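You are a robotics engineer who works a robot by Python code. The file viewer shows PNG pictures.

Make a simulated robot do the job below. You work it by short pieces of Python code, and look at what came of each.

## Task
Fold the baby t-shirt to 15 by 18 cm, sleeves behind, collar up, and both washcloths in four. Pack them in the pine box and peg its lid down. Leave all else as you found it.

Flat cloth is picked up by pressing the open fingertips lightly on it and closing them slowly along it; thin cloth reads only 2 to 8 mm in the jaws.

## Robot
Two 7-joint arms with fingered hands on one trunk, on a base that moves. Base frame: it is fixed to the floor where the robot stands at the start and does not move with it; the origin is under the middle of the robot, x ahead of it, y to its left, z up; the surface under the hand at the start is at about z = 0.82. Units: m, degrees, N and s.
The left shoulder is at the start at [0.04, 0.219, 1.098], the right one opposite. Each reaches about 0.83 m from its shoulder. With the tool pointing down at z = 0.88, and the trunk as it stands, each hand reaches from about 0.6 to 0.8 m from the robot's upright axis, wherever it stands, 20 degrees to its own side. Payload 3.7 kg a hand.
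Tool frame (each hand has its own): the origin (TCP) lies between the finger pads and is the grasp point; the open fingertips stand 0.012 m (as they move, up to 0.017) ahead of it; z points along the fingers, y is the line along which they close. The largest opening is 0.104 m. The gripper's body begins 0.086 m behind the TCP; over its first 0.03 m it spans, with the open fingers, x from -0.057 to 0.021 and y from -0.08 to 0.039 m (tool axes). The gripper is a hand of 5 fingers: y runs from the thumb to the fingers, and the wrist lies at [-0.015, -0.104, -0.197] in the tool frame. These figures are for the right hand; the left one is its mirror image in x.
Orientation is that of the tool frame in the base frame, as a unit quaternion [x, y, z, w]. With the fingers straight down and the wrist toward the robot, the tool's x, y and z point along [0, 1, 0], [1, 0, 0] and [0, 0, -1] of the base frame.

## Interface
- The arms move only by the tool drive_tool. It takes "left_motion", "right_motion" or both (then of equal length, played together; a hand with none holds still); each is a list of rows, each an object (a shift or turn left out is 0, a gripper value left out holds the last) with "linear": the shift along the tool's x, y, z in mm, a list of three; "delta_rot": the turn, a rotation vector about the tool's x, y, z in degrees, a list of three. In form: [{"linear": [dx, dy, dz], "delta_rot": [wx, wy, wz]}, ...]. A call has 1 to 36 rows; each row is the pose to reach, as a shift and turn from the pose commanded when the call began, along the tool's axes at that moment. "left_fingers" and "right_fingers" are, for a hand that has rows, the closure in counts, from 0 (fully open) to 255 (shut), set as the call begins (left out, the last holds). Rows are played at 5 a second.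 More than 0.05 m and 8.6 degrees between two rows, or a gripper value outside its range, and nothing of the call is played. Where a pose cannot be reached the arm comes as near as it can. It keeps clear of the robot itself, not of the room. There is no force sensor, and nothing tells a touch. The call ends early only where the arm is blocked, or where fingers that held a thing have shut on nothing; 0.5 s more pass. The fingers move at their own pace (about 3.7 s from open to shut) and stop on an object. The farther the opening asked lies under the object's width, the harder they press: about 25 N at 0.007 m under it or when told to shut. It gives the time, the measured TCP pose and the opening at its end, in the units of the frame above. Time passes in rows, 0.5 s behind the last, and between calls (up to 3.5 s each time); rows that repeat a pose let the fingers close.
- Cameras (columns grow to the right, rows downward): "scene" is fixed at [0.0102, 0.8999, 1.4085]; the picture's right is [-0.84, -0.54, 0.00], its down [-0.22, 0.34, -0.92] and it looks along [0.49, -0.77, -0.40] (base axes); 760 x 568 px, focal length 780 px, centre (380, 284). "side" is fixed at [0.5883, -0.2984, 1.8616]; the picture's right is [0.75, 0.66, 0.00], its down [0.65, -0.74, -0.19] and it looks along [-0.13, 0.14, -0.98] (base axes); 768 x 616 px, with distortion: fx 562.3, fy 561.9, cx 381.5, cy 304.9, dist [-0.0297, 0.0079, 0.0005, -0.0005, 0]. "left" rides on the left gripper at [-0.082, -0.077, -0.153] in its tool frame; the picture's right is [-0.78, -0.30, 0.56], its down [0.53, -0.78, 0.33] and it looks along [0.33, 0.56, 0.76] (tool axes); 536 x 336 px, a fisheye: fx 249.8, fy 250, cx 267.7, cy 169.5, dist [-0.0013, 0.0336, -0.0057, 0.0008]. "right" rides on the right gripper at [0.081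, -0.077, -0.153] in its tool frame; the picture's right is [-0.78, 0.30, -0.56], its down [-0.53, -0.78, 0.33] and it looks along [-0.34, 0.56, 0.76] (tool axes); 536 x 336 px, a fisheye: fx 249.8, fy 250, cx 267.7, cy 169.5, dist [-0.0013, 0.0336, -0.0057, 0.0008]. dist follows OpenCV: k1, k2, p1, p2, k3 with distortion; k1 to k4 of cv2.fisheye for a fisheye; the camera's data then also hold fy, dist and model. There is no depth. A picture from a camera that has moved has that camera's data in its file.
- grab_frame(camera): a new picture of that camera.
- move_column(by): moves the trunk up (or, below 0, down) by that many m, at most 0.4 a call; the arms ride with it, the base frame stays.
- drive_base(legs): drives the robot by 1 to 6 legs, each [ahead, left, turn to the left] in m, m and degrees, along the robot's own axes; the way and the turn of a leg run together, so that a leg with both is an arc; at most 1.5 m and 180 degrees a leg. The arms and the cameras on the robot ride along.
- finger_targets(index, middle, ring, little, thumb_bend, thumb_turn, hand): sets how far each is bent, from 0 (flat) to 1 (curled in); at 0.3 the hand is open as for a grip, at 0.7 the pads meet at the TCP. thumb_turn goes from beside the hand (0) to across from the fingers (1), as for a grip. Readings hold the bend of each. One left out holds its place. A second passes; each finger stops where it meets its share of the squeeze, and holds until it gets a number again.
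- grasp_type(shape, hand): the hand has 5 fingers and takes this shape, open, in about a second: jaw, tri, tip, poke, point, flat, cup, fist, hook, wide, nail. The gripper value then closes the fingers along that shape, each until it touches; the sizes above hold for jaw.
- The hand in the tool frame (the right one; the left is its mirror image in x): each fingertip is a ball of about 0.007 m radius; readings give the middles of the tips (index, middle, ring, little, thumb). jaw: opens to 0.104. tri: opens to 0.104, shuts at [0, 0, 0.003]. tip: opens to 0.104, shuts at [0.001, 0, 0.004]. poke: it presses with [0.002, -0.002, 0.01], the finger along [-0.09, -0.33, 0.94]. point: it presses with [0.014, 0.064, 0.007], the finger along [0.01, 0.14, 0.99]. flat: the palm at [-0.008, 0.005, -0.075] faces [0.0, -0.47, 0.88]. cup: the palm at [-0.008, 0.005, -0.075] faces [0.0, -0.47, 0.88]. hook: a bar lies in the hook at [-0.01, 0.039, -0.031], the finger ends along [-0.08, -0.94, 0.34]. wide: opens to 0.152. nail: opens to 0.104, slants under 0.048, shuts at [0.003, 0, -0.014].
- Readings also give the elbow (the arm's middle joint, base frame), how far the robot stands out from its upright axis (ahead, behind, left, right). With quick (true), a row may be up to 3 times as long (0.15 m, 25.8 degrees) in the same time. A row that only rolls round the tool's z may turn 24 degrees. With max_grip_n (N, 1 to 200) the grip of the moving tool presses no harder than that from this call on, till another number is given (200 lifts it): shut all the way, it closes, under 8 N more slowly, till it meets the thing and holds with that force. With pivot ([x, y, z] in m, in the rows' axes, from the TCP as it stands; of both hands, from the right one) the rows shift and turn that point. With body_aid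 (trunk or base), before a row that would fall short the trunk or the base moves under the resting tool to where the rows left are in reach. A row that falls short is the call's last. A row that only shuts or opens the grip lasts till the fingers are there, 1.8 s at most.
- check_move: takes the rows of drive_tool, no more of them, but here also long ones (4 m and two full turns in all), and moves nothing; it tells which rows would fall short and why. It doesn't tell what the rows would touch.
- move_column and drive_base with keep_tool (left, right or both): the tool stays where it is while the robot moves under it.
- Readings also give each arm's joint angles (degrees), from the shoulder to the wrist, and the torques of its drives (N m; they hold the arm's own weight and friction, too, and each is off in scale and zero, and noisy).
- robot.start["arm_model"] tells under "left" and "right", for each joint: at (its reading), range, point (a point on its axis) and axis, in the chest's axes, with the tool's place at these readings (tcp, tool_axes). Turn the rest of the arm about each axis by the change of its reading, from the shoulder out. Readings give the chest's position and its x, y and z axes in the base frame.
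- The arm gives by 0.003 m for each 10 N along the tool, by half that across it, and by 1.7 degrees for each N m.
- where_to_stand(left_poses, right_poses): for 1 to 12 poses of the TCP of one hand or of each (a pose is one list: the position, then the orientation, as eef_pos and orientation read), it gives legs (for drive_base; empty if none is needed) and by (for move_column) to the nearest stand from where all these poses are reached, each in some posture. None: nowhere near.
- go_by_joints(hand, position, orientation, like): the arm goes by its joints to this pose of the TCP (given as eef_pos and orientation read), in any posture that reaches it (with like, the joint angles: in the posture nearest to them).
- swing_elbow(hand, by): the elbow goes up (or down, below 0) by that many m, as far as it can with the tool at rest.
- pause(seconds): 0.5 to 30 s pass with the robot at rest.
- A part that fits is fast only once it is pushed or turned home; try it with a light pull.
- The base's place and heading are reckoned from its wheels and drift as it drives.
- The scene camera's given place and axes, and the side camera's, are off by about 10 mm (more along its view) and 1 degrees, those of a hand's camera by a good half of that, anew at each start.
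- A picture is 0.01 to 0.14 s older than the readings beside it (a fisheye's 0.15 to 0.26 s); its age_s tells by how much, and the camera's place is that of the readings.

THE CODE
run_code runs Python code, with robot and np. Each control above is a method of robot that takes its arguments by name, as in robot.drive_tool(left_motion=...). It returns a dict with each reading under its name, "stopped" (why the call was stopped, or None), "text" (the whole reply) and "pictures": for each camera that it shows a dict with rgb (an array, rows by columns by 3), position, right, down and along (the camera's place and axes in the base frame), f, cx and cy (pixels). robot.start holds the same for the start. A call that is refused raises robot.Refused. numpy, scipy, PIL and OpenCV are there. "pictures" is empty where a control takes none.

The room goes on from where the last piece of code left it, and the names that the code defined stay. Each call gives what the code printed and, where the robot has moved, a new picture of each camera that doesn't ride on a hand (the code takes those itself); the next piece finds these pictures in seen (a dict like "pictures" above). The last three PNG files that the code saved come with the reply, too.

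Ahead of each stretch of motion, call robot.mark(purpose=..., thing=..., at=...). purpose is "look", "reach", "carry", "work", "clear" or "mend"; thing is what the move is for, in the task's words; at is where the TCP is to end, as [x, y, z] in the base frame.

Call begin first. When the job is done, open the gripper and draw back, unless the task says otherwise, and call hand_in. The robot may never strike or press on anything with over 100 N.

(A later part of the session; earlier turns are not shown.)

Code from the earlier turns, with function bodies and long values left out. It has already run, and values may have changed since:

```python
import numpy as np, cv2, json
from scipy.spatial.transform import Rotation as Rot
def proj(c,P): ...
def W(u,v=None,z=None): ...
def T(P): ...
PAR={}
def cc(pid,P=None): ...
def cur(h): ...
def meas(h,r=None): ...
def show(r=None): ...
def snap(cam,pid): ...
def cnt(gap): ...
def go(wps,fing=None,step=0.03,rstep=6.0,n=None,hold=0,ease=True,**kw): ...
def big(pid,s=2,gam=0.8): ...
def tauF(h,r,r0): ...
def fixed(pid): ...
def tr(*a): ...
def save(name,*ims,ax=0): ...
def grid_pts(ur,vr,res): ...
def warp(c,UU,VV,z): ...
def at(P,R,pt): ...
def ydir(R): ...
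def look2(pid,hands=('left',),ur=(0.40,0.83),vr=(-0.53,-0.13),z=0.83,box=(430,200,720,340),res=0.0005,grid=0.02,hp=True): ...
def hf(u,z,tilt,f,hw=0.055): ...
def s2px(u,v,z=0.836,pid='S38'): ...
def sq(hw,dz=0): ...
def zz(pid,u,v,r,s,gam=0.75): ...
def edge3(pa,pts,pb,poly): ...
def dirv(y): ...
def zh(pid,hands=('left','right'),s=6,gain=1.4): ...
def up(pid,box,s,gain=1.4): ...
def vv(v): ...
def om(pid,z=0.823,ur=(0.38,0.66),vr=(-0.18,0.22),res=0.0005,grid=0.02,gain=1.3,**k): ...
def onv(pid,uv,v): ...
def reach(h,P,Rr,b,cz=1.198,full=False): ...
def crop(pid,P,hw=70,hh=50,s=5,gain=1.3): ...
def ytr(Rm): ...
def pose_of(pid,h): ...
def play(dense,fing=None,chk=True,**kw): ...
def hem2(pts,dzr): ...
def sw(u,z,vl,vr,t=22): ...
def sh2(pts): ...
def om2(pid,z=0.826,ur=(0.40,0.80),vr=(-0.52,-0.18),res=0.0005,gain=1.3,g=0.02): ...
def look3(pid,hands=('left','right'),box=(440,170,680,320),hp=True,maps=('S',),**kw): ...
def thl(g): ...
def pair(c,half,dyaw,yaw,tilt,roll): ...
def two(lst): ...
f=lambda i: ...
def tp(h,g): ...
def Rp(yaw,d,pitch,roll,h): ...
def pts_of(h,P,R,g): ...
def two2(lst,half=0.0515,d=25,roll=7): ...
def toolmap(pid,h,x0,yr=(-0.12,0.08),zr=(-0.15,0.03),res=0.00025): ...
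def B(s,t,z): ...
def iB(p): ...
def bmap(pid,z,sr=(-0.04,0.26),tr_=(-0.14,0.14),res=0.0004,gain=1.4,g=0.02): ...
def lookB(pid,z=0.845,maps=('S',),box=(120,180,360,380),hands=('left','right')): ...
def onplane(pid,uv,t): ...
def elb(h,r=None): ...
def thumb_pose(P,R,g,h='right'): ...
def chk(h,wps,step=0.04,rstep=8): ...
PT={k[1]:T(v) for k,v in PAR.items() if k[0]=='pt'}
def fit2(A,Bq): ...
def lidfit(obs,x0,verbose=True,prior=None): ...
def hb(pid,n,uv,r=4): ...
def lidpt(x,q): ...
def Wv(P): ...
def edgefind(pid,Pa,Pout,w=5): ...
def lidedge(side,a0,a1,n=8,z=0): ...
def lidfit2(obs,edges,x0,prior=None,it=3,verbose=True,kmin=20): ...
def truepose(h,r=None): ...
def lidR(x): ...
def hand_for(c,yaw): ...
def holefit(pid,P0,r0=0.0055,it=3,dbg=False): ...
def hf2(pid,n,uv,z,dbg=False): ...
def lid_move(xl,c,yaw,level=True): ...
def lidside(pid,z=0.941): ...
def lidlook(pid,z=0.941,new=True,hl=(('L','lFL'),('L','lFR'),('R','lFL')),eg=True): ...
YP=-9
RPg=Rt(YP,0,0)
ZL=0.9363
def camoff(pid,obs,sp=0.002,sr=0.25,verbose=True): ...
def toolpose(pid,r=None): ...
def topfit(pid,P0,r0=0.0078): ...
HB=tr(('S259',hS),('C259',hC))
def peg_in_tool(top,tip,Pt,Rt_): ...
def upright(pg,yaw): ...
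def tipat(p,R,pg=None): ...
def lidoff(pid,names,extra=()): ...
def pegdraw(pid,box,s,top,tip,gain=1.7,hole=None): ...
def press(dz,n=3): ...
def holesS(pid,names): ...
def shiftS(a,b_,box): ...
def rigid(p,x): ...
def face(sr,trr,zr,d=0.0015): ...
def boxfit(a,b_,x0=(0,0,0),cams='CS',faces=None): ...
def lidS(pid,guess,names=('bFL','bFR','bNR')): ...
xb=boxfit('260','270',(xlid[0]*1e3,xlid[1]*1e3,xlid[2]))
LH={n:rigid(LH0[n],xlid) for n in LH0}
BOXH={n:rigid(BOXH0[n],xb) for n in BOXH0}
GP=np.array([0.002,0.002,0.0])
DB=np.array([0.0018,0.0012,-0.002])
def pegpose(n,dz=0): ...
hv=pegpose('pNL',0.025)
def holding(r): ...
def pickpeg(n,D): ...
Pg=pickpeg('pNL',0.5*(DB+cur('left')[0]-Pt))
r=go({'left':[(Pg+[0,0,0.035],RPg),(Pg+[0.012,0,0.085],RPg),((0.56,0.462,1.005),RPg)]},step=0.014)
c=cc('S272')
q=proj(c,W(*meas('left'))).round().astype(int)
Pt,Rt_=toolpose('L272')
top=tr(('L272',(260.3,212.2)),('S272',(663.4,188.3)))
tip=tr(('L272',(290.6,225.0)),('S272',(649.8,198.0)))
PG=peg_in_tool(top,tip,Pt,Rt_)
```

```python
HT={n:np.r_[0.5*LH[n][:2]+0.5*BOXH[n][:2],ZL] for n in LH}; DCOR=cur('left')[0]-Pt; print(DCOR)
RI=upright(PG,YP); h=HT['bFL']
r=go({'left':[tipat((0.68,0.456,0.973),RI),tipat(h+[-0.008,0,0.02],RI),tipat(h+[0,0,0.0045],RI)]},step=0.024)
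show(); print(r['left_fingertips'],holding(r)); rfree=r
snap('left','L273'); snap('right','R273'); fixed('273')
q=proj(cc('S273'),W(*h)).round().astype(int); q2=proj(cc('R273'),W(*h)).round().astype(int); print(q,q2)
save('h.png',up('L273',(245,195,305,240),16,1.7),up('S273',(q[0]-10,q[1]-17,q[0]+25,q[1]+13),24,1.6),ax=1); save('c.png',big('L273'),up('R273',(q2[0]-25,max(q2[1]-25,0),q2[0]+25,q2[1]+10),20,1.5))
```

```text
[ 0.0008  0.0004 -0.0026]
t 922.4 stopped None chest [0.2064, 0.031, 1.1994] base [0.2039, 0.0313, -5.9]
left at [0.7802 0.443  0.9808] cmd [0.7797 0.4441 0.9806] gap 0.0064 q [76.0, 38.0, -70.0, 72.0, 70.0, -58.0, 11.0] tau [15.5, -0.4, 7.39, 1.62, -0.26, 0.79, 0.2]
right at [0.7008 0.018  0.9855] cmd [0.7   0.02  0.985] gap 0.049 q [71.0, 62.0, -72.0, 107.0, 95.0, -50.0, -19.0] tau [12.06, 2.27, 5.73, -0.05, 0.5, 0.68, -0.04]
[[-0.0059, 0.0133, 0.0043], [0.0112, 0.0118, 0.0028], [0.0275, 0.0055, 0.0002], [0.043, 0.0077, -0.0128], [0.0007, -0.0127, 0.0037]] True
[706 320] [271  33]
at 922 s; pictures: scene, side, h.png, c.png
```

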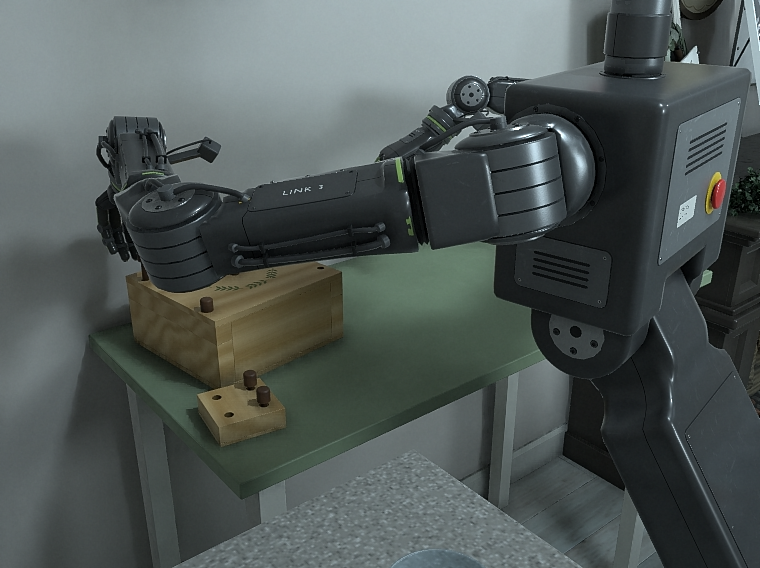

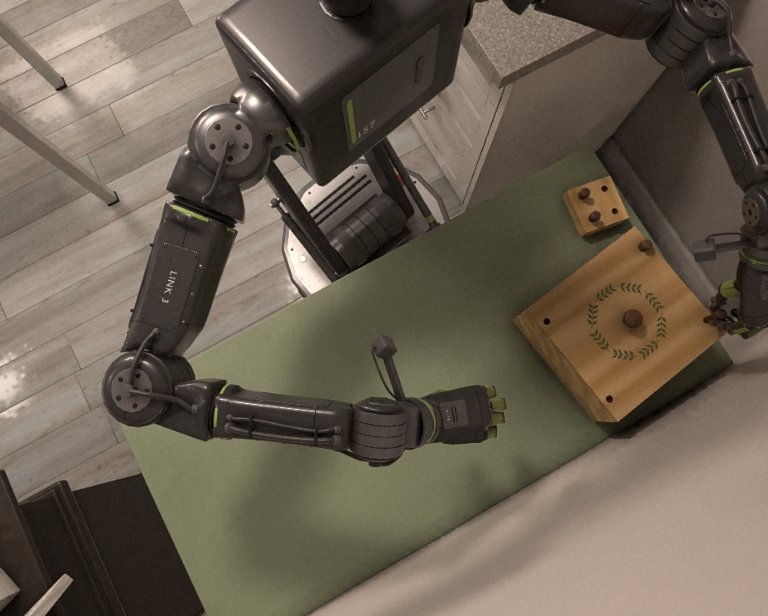

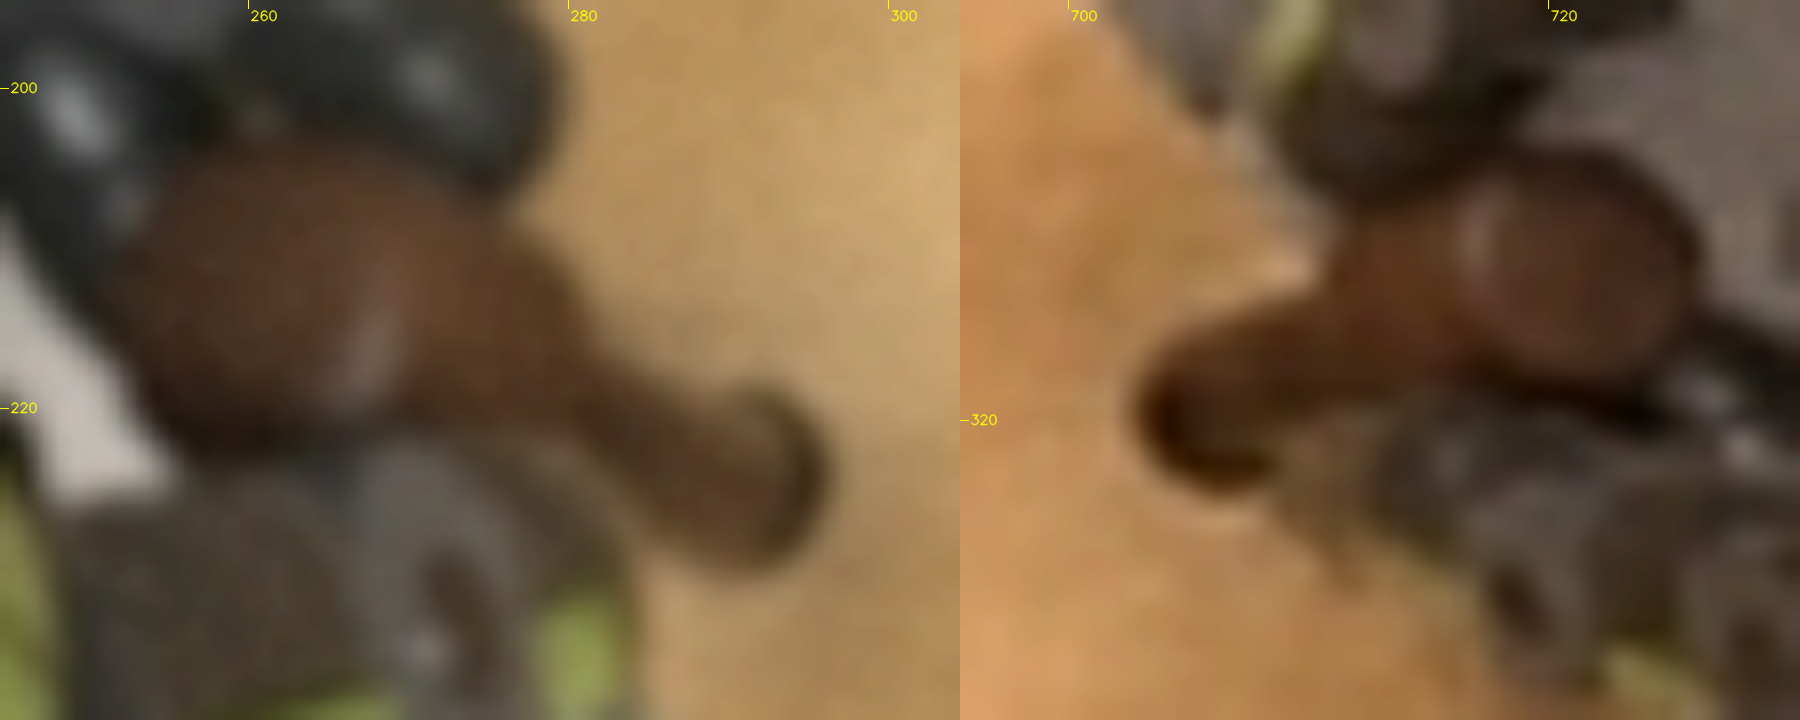

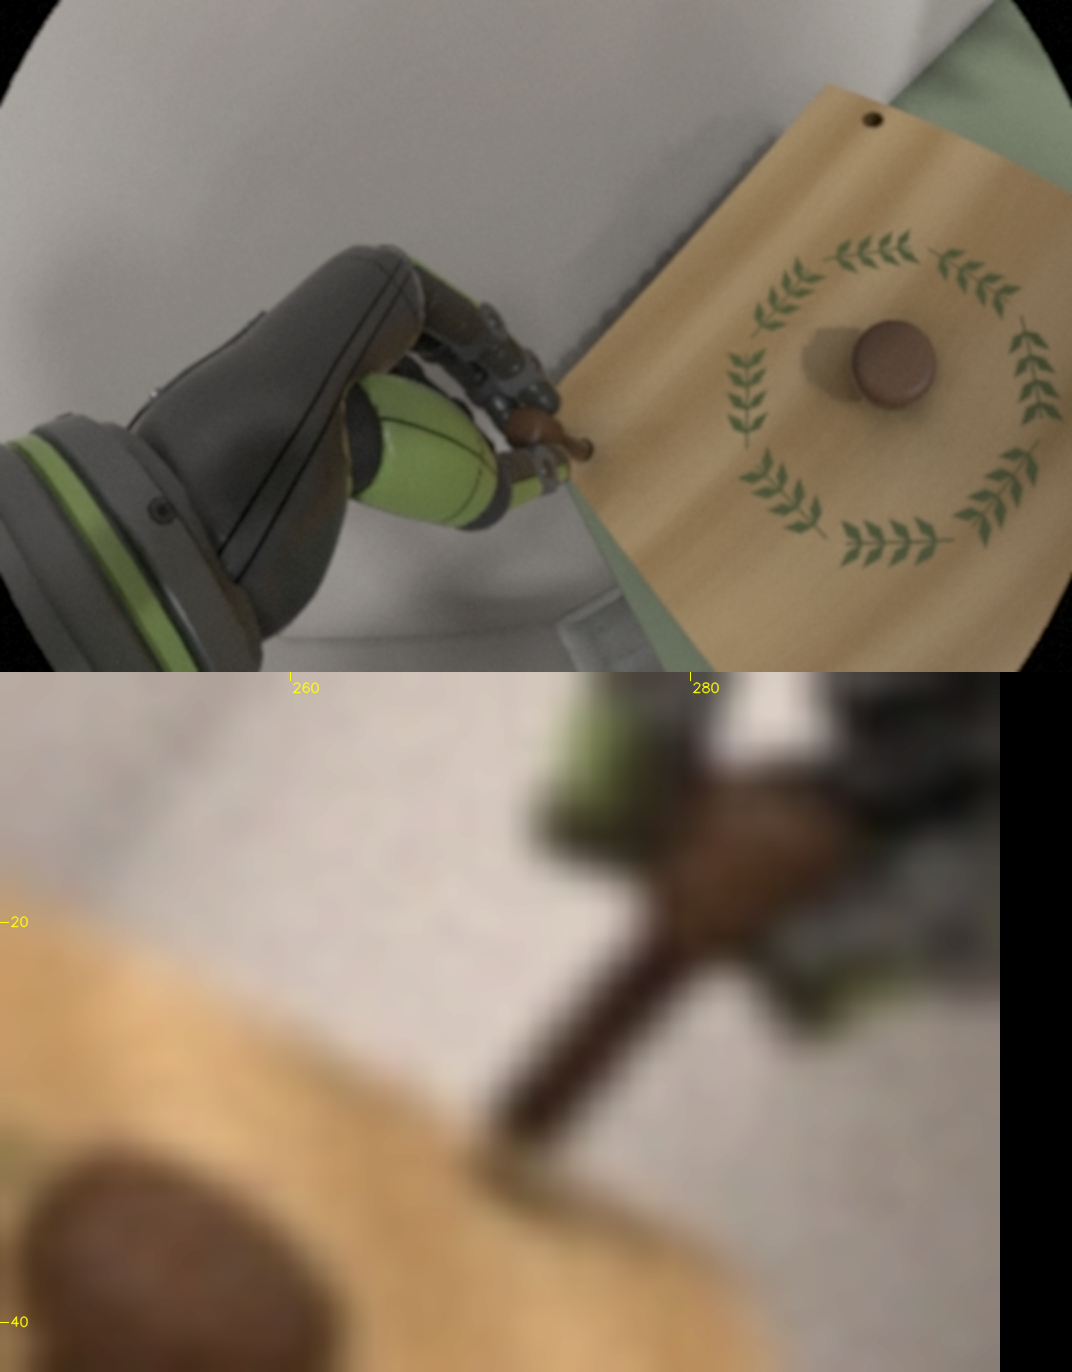

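```python
lidoff('L273',['bFR'],[(LH['bFL'],(291.3,224.5),0.4)]); lidoff('R273',['bNR','bFR'],[(LH['bFL'],(271.0,32.9),0.7)])
Pt,Rt_=toolpose('L273'); print(Pt,meas('left'))
top=tr(('L273',(260.3,212.6)),('S273',(721.5,313.7)),('R273',(284.0,14.5))); tip=tr(('L273',(289.7,225.3)),('S273',(707.2,318.7)),('R273',(271.4,30.9)))
print('len',np.linalg.norm(top-tip),peg_in_tool(top,tip,Pt,Rt_),'tip-hole',(tip-h)*1000,'top-hole',(top-h)*1000); print('by in-hand pose',(Pt+T(Rt_@PG[1])-h)*1000)
save('h.png',pegdraw('L273',(245,195,305,240),16,top,tip,hole=LH['bFL']),pegdraw('S273',(696,303,731,333),24,top,tip,1.6,hole=LH['bFL']),ax=1); save('c.png',pegdraw('C273',(125,250,165,295),18,top,tip,2,hole=LH['bFL']),up('C273',(187,285,227,330),18,1.6),ax=1)
```

```text
L273 off mm [-3.4 -0.3  1.1] deg [ 0.04  0.14 -0.17] res [[0.1, -0.0], [-0.1, 0.1]]
R273 off mm [-0.8 -1.1  0.7] deg [-0.1  -0.05 -0.  ] res [[-0.2, -0.0], [0.3, -0.0], [-0.3, 0.3]]
[0.7766 0.4424 0.9817] [0.7802 0.443  0.9808]
[0.7775 0.4427 0.9889] [[0.8, 0.2], [0.2, -0.8], [0.5, 0.4]]
[0.7799 0.4449 0.9416] [[-0.2, -0.4], [-0.1, -0.4], [0.1, 0.2]]
len 0.04740392821962342 (array([ 0.0003,  0.0012, -0.0072]), array([0.0038, 0.0014, 0.0401])) tip-hole [-2.7197 -0.4058  5.3029] top-hole [-5.0526 -2.6305 52.5971]
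by in-hand pose [-2.3505 -1.353   3.0595]
at 922 s; pictures: h.png, c.png
```

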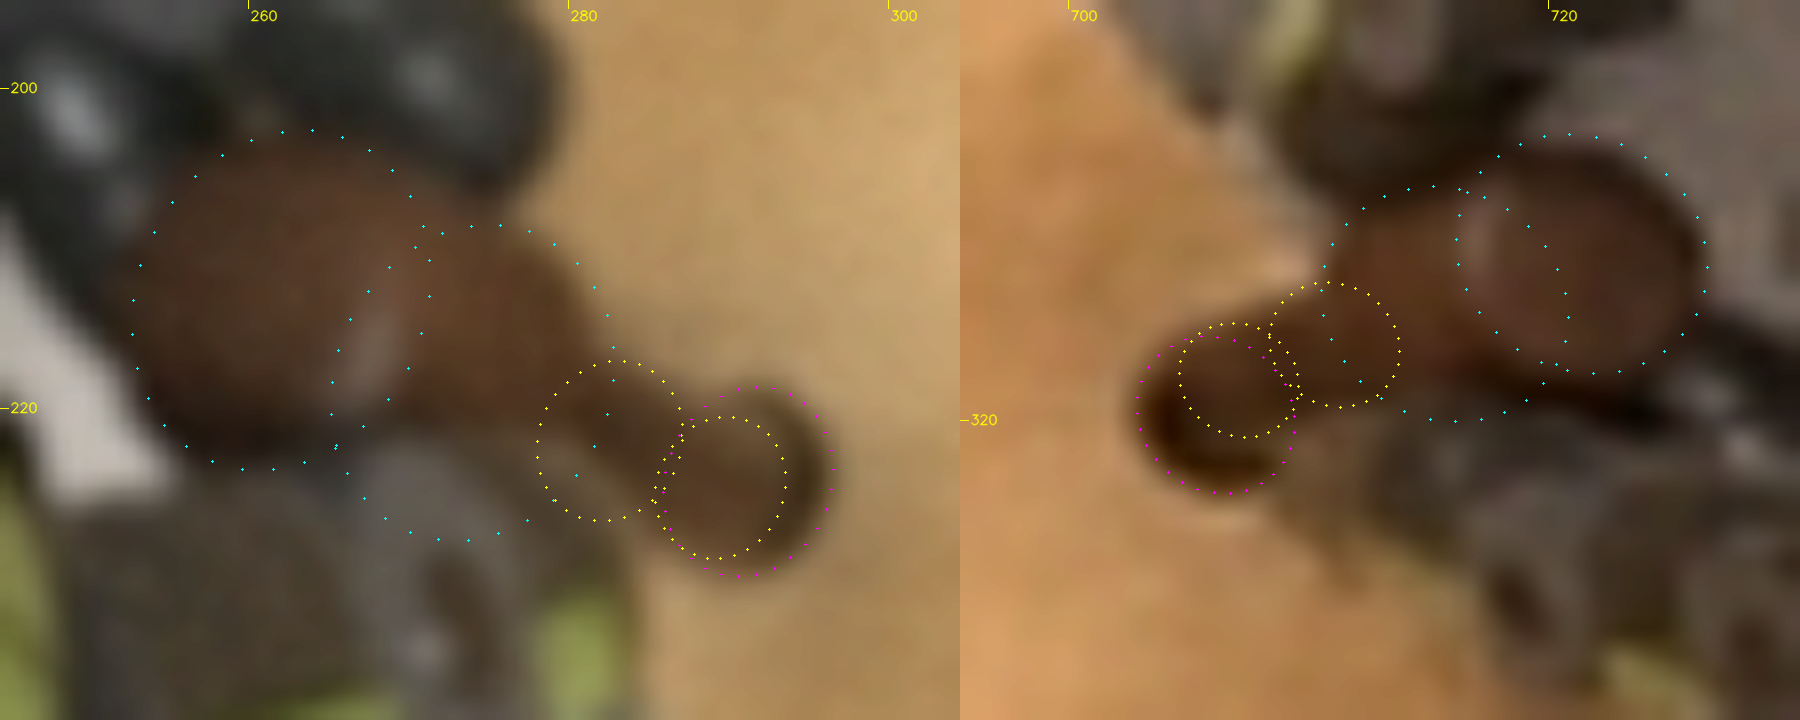

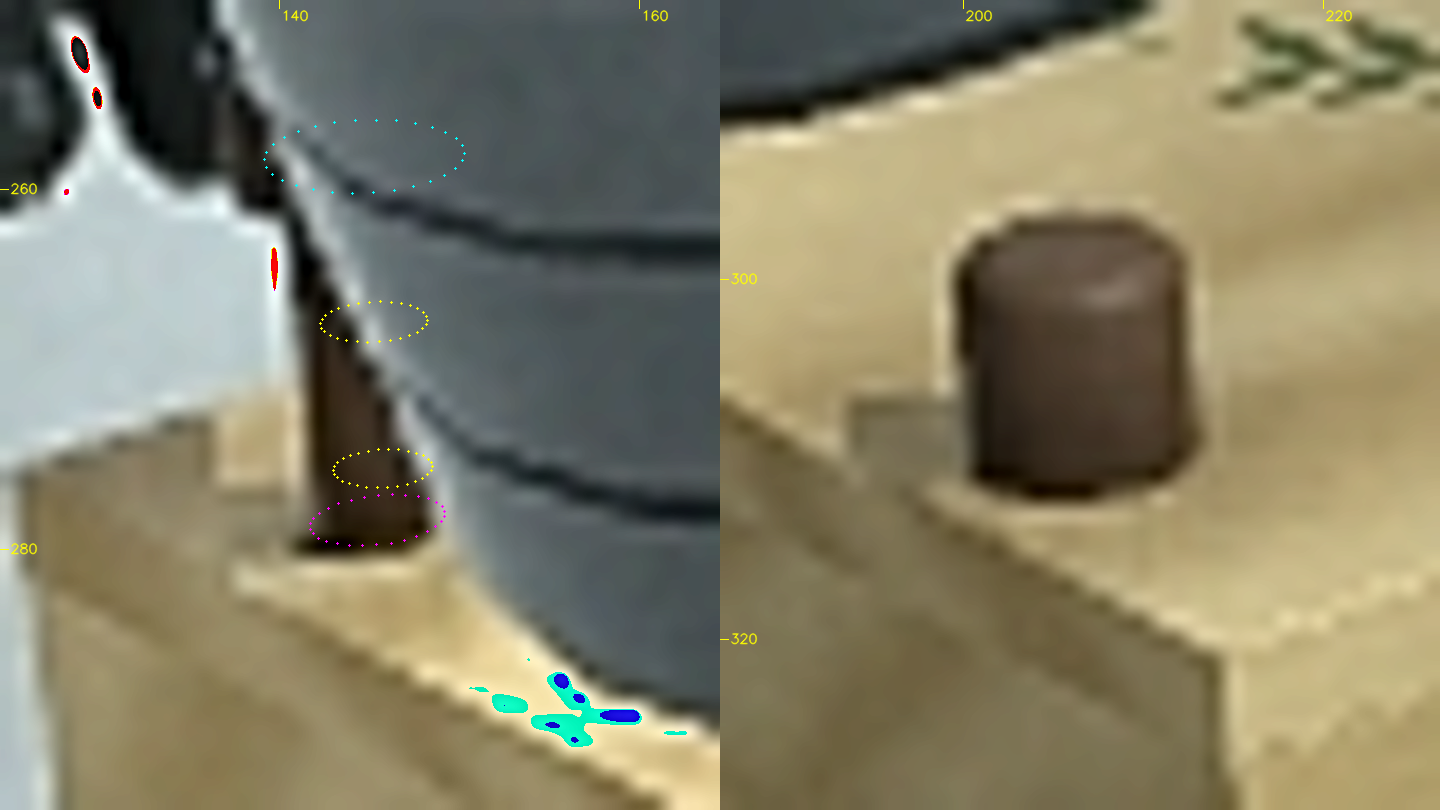

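```python
robot.mark(purpose='work',thing='peg',at=W(*(h+[0,0,0.015])).tolist())
def insert(dxy,depth,tilt=(0,0)):
    P,R=cur('left'); D=Rot.from_rotvec(W(np.radians(tilt[0]),np.radians(tilt[1]),0)).as_matrix()
    P1=tip+T(D@W(*(P-tip)))+np.r_[dxy,0]; R1=D@R
    dzs=[0.0,0.001,0.004,0.008,0.012,0.016,0.02,0.024]; dzs=[d for d in dzs if d<depth-0.002]+[depth]
    r=play({'left':[(P1+[0,0,-dz],R1) for dz in dzs]})
    print('cmd',cur('left')[0].round(4),'meas',meas('left').round(4),'F',tauF('left',r,rfree).round(1),r['left_fingertips'],holding(r),r['stopped']); return r
r=insert((0.0026,0.0007),0.028,(-1.2,1.2))
snap('left','L274'); snap('right','R274'); fixed('274'); lidS('S274',LH,('bFR','bNR'))
save('h.png',up('L274',(245,195,305,240),16,1.7),up('S274',(q[0]-10,q[1]-17,q[0]+25,q[1]+13),24,1.6),ax=1); save('c.png',up('C274',(120,245,170,295),16,1.5),up('R274',(q2[0]-25,max(q2[1]-25,0),q2[0]+25,q2[1]+10),16,1.5),ax=1)
```

```text
cmd [0.7831 0.4456 0.9526] meas [0.7837 0.4452 0.9534] F [ 2.9 -2.  -2.5] [[-0.0069, 0.0125, 0.0054], [0.0104, 0.013, 0.0051], [0.0275, 0.0055, 0.0002], [0.043, 0.0077, -0.0128], [0.0012, -0.0122, 0.0032]] True None
S274 lid shift mm [-8.8   8.76] turn -0.318 res [ 0.  0. -0. -0.]
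at 925 s; pictures: scene, side, h.png, c.png
```

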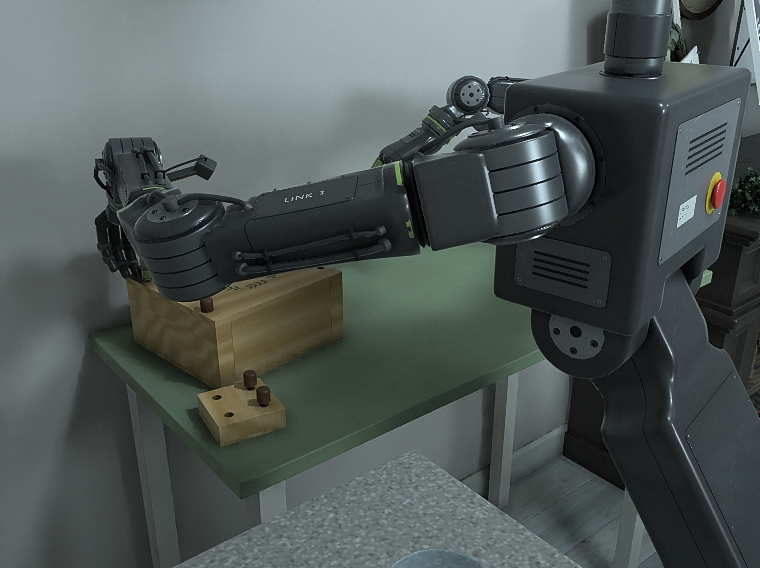

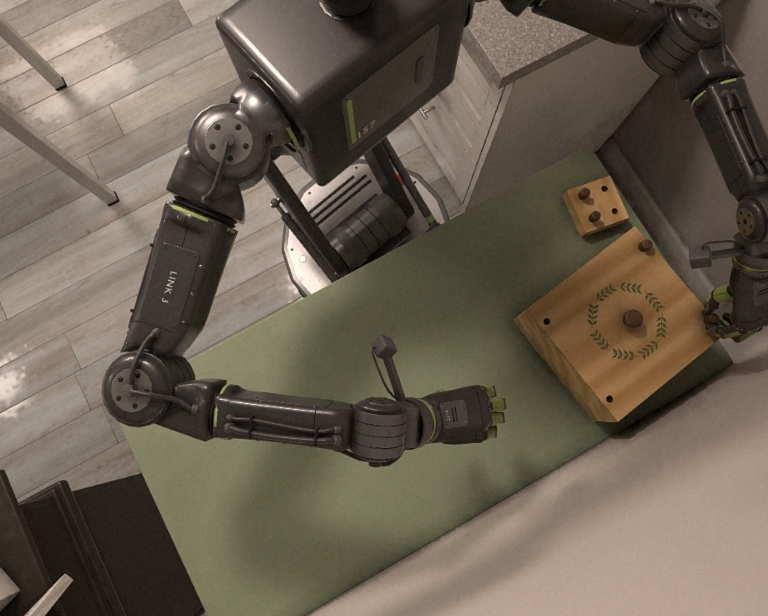

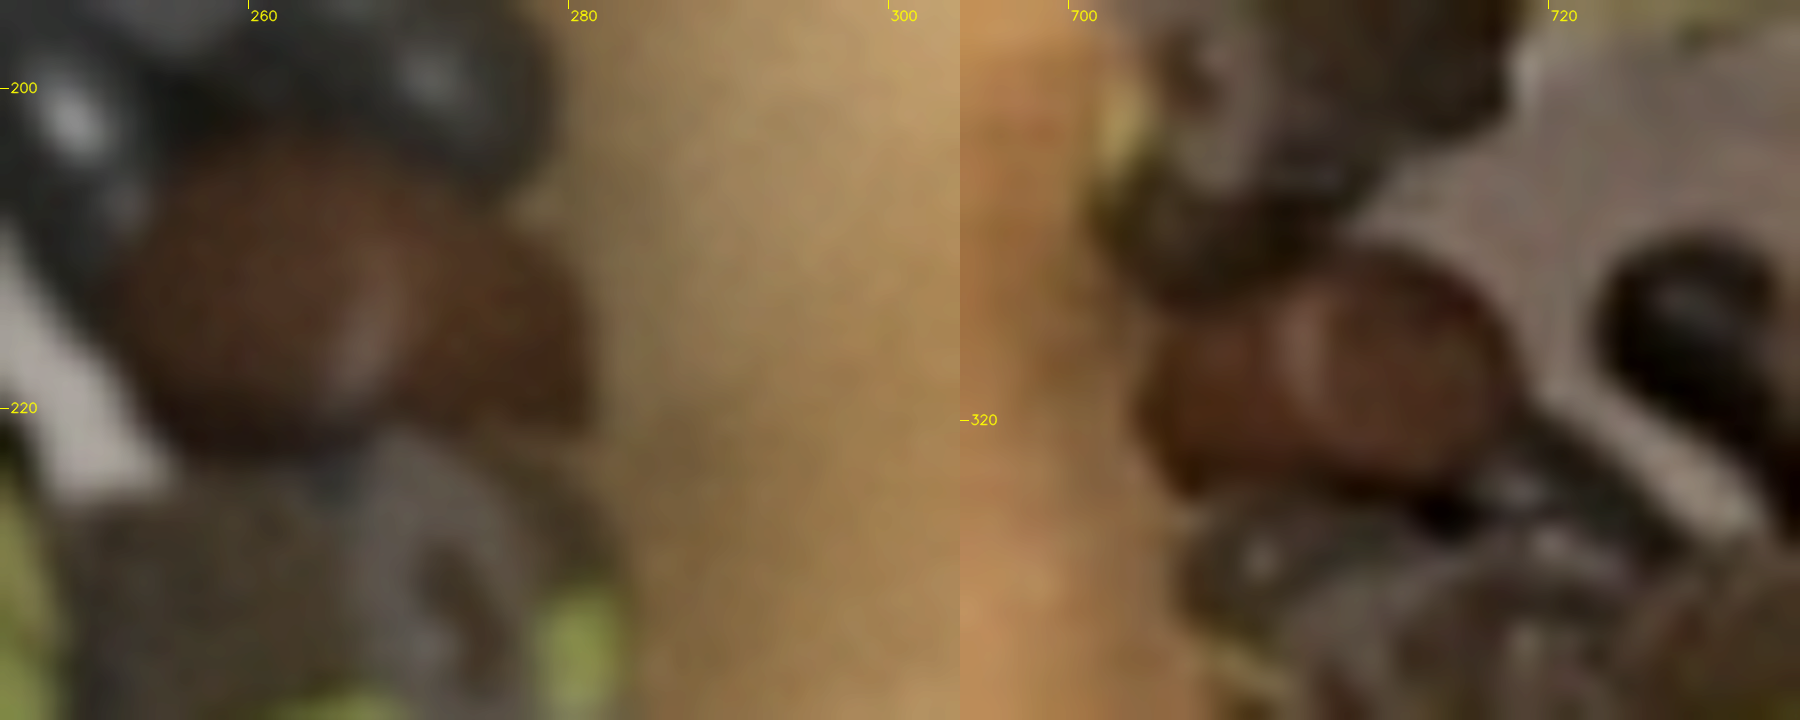

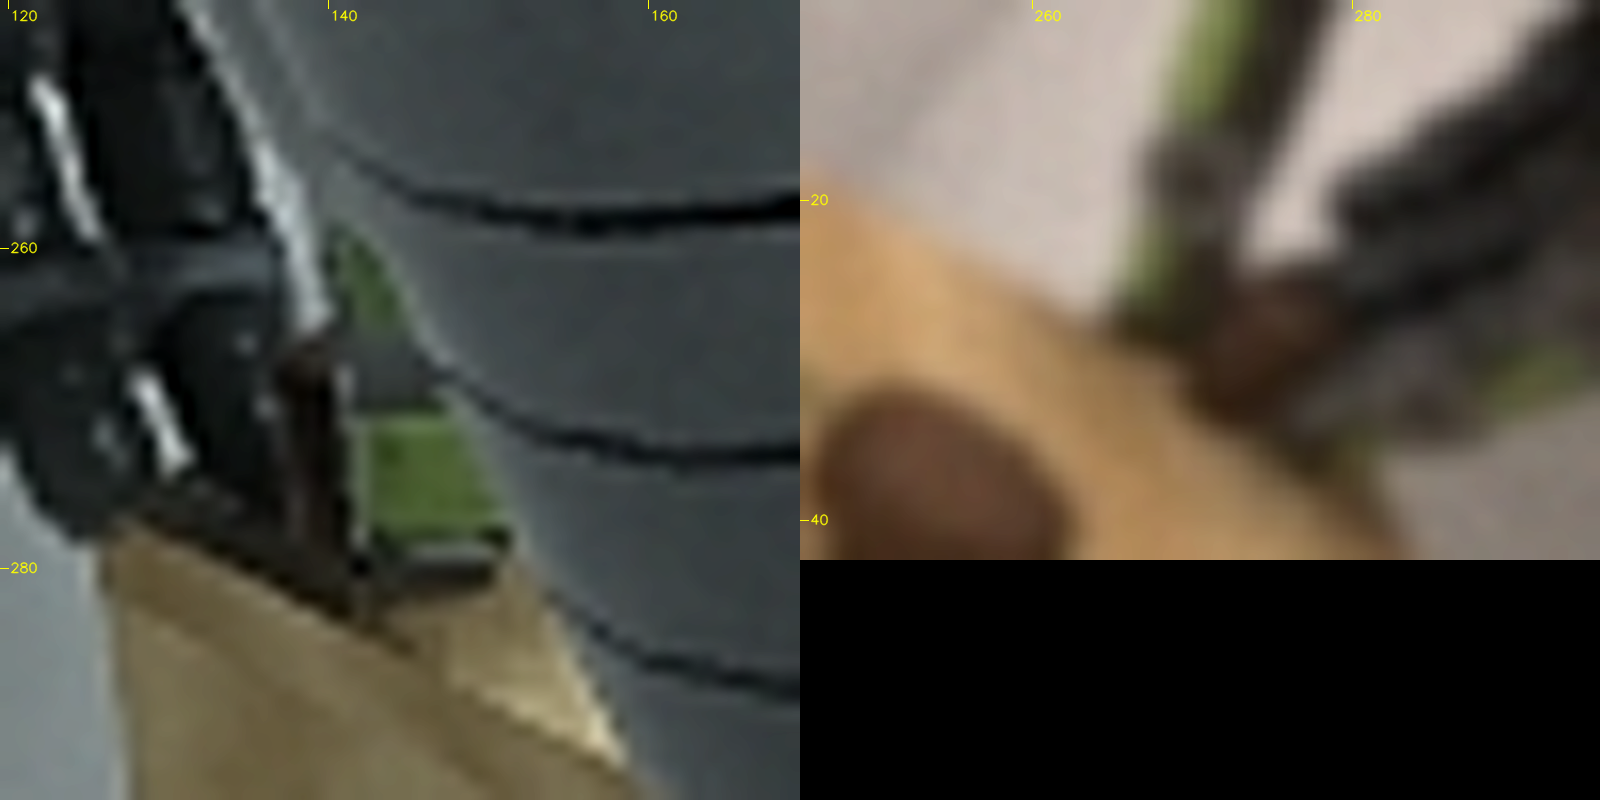

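```python
def letgo():
    P,R=cur('left'); robot.mark(purpose='clear',thing='peg',at=W(*(P+[0,0,0.04])).tolist())
    r=play({'left':[(P+[0,0,-0.001],R)]*4},fing={'left':cnt(0.026)}); print('gap',r['left_finger_gap']); assert r['left_finger_gap']>0.017
    return P,R
P,R=letgo(); snap('left','L275')
DB=np.array([0.0013,0.001,-0.001]); hv=pegpose('pFR',0.025); robot.mark(purpose='reach',thing='peg',at=W(*pegpose('pFR')[0]).tolist())
r=go({'left':[(P+[0,0,0.028],R),((0.70,0.435,0.995),RPg),((0.58,0.42,0.99),RPg),(hv[0]+DB+[-0.004,0,0.05],RPg),(hv[0]+DB+[-0.002,0,0],RPg)]},step=0.028)
show(); print(elb('left')); snap('left','L276'); fixed('276'); snap('right','R276')
c=cc('L276'); print({n:proj(c,PAR[('pt',n)]).round(1) for n in('pFR','pNR')})
save('h.png',big('L276'),up('L275',(245,195,305,240),12,1.7)); save('c.png',up('L276',(220,160,380,320),6,1.4))
print(pts_of('left',pegpose('pFR')[0],RPg,0.026).round(3),rigid(B(-0.0095,0.121,0.9),xb),rigid(B(-0.0095,0.08,0.9),xb))
```

```text
gap 0.0267
t 930.6 stopped None chest [0.2052, 0.0313, 1.1989] base [0.2039, 0.0313, -5.9]
left at [0.5274 0.4131 0.8932] cmd [0.5276 0.4132 0.893 ] gap 0.0267 q [55.0, 73.0, -76.0, 130.0, 44.0, -53.0, 45.0] tau [7.97, 3.25, 6.53, 1.43, -0.59, 0.54, 0.16]
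right at [0.7007 0.0183 0.9856] cmd [0.7   0.02  0.985] gap 0.049 q [71.0, 62.0, -72.0, 106.0, 95.0, -50.0, -20.0] tau [12.37, 2.31, 5.63, 0.14, 0.5, 0.69, -0.08]
[0.2054 0.6331 1.1397]
{'pFR': array([278.1, 218.3]), 'pNR': array([297.8, 272.9])}
[[0.547 0.403 0.865]
 [0.55  0.42  0.865]
 [0.553 0.437 0.869]
 [0.555 0.451 0.885]
 [0.508 0.415 0.866]
 [0.44  0.344 1.022]
 [0.575 0.38  0.929]] [0.5876 0.4307 0.9   ] [0.5935 0.3901 0.9   ]
at 931 s; pictures: scene, side, h.png, c.png
```

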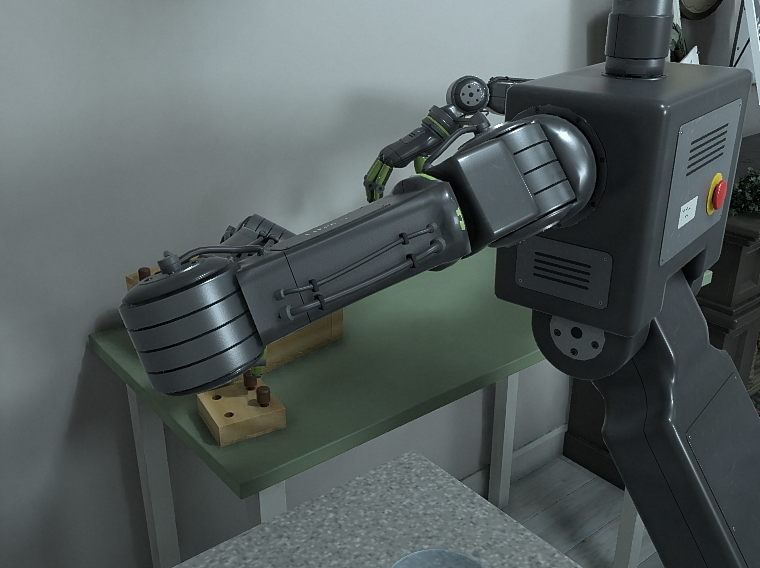

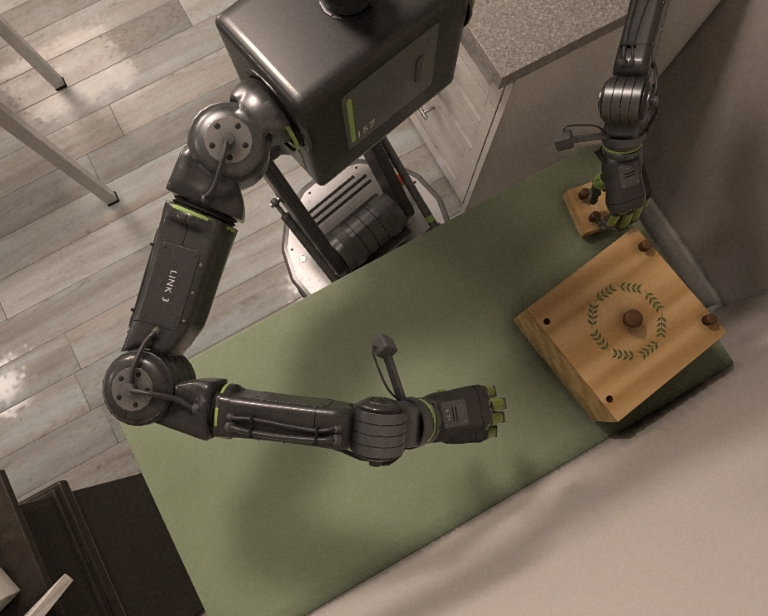

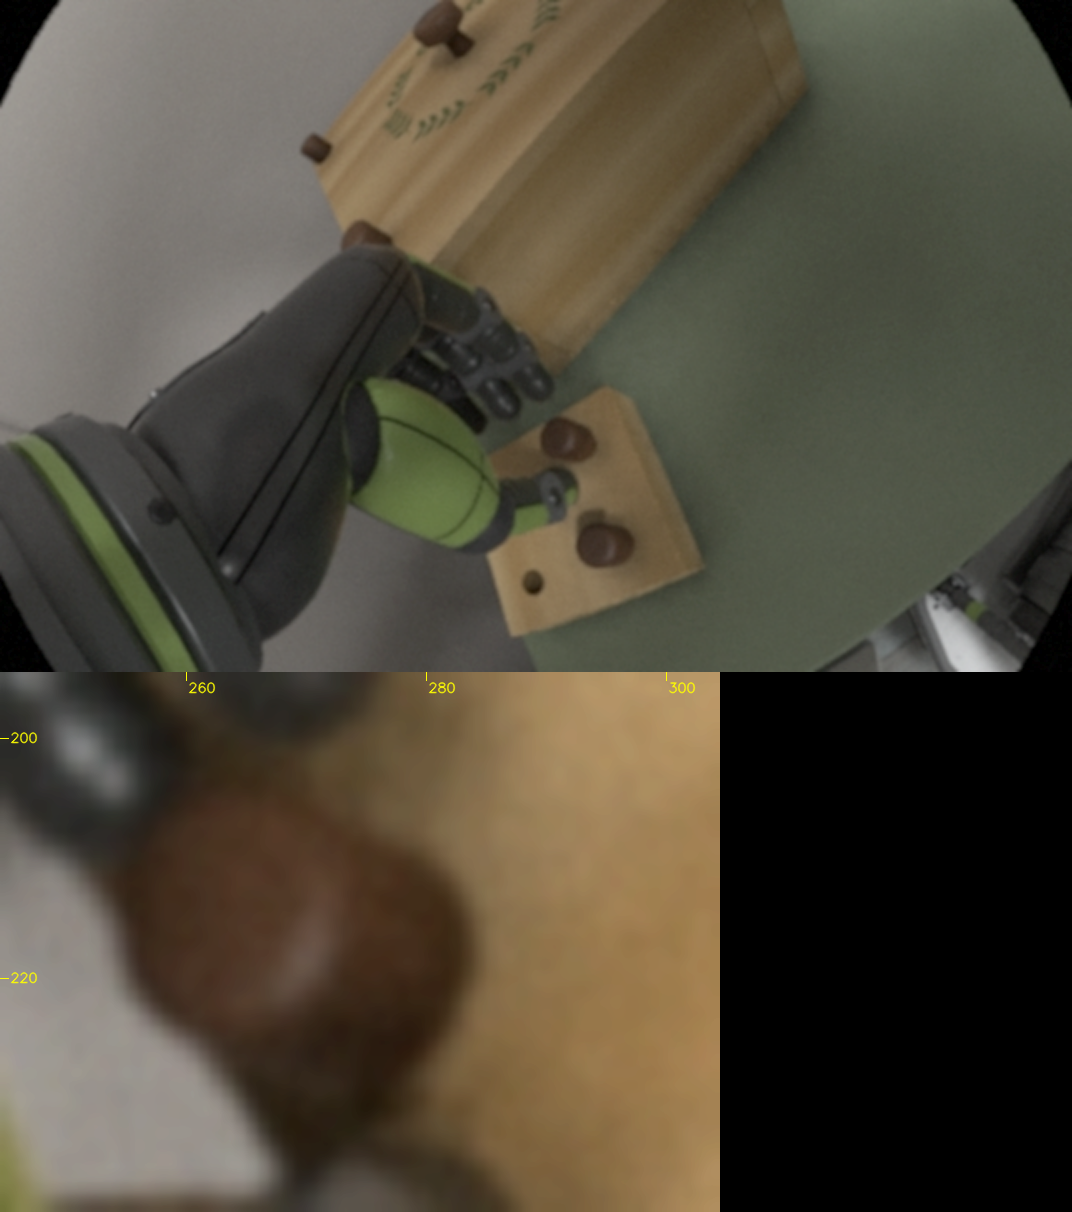

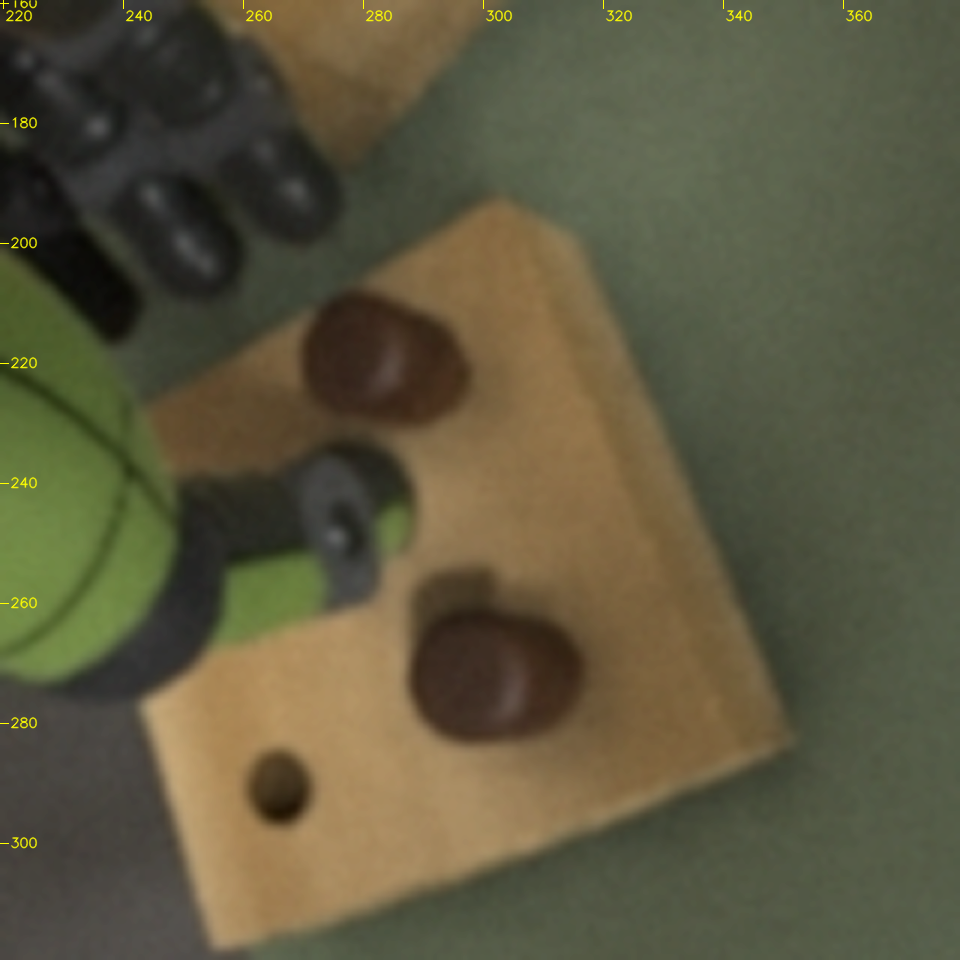

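```python
save('a.png',om2('S276',z=0.936,ur=(0.48,0.66),vr=(0.34,0.52),res=0.0002,gain=1.6,g=0.01))
# knuckle outline from the right hand's camera when the left hand stood upright at the far-left hole
Pt4,R4=truepose('left'); save('c.png',up('R274',(245,0,330,50),14,1.6))
save('h.png',up('C274',(85,190,170,295),10,1.8))
```

```text
at 931 s; pictures: a.png, c.png, h.png
```

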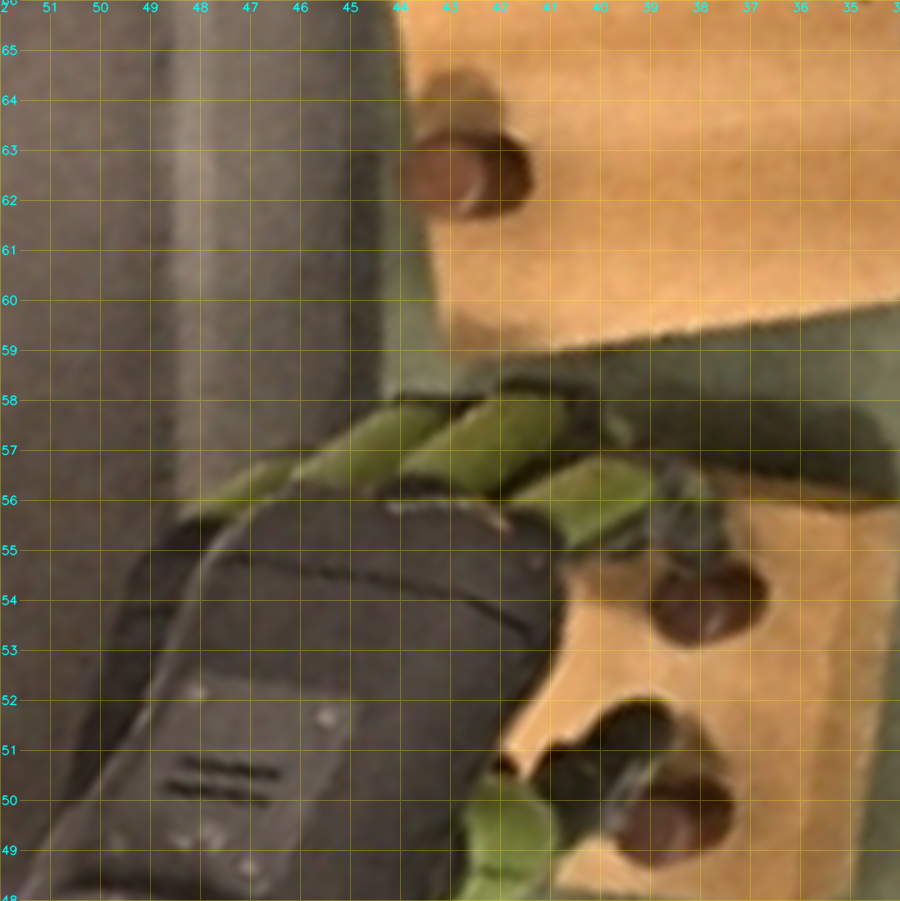

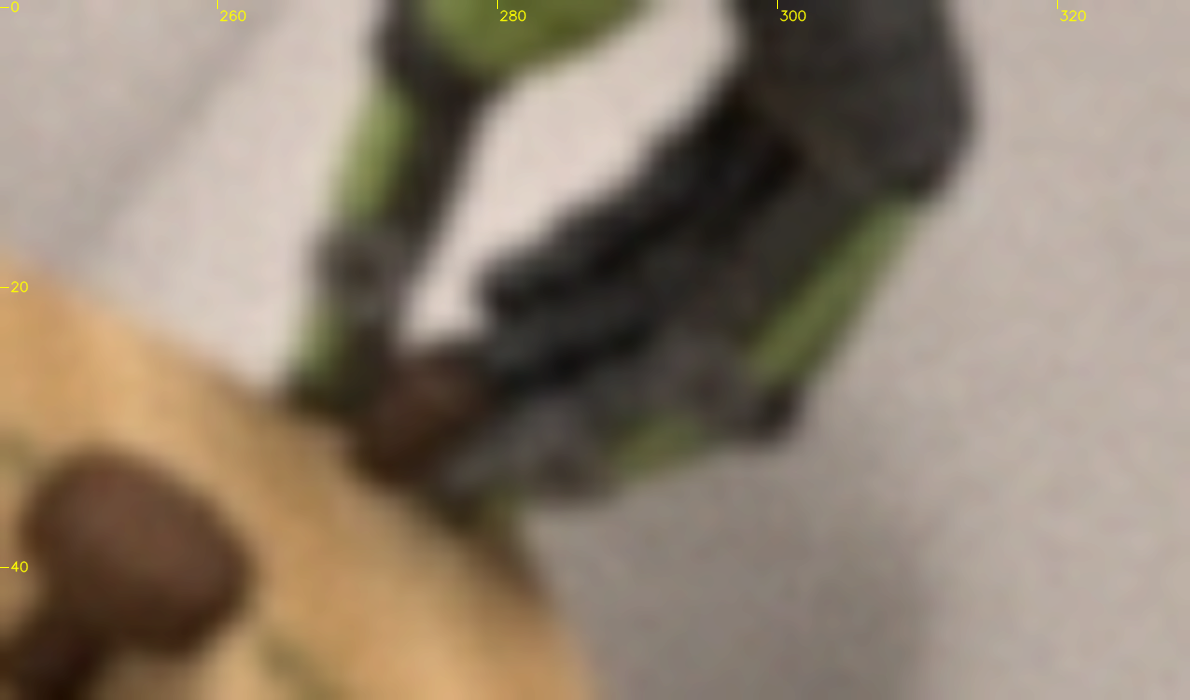

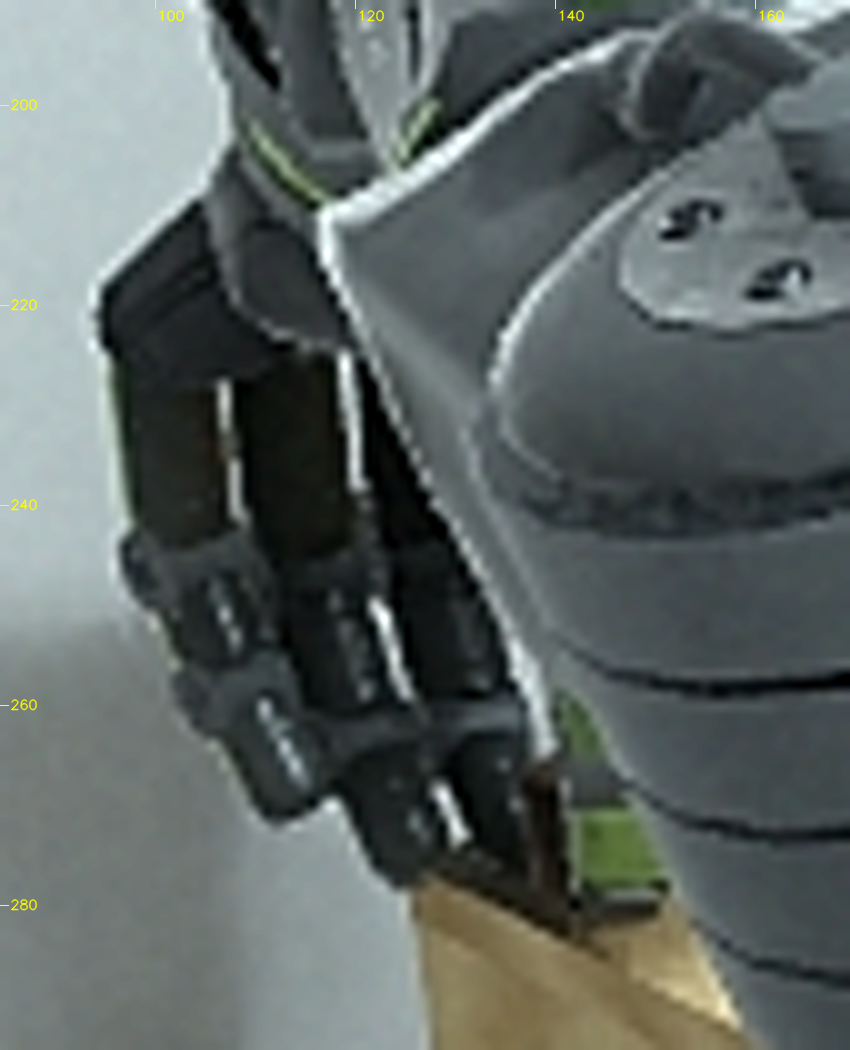

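```python
camoff('L276',[(PT['pFR'],(278.2,219.0),0.7),(PT['pNR'],(297.5,272.0),0.7)]); Pt,Rt_=toolpose('L276'); print(cur('left')[0]-Pt)
Pg=pickpeg('pFR',np.array([0.0003,0.0007,-0.0008]))
robot.mark(purpose='carry',thing='peg',at=W(*(LH['bFR']+[0,0,0.015])).tolist())
r=go({'left':[(Pg+[0,0,0.035],RPg),(Pg+[-0.001,0,0.09],RPg),((0.565,0.39,1.008),RPg)]},step=0.015)
show(); print(r['left_fingertips'],holding(r)); snap('left','L277'); fixed('277'); lidS('S277',LH,('bFR','bNR'))
q=proj(cc('S277'),W(*meas('left'))).round().astype(int); print(q)
save('h.png',up('L277',(245,195,305,240),16,1.7),up('S277',(q[0]-20,q[1]-12,q[0]+15,q[1]+18),24,1.6),ax=1); save('c.png',big('L277'))
```

```text
L276 off mm [-0.6 -0.5  1.2] deg [-0.01 -0.01 -0.02] res [[-0.1, -0.6], [0.1, 0.6]]
[ 0.0007  0.0006 -0.0014]
0.0078 [[-0.0062, 0.0128, 0.0046], [0.011, 0.0122, 0.0038], [0.0279, 0.007, 0.0017], [0.0432, 0.0076, -0.0122], [-0.0012, -0.0126, 0.003]]
t 937.8 stopped None chest [0.2056, 0.031, 1.1991] base [0.2039, 0.0313, -5.9]
left at [0.5656 0.3897 1.0081] cmd [0.565 0.39  1.008] gap 0.0083 q [73.0, 65.0, -68.0, 129.0, 64.0, -71.0, 42.0] tau [9.28, 1.07, 7.3, 0.12, -0.56, 0.48, 0.18]
right at [0.7009 0.0182 0.9855] cmd [0.7   0.02  0.985] gap 0.049 q [71.0, 62.0, -72.0, 106.0, 95.0, -50.0, -20.0] tau [12.0, 2.78, 5.54, 0.24, 0.48, 0.7, -0.05]
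[[-0.0062, 0.0128, 0.0046], [0.011, 0.0122, 0.0038], [0.0279, 0.007, 0.0017], [0.0432, 0.0076, -0.0122], [-0.0012, -0.0126, 0.003]] True
S277 lid shift mm [-8.84  8.76] turn -0.298 res [-0. -0.  0.  0.]
[625 212]
at 938 s; pictures: scene, side, h.png, c.png
```

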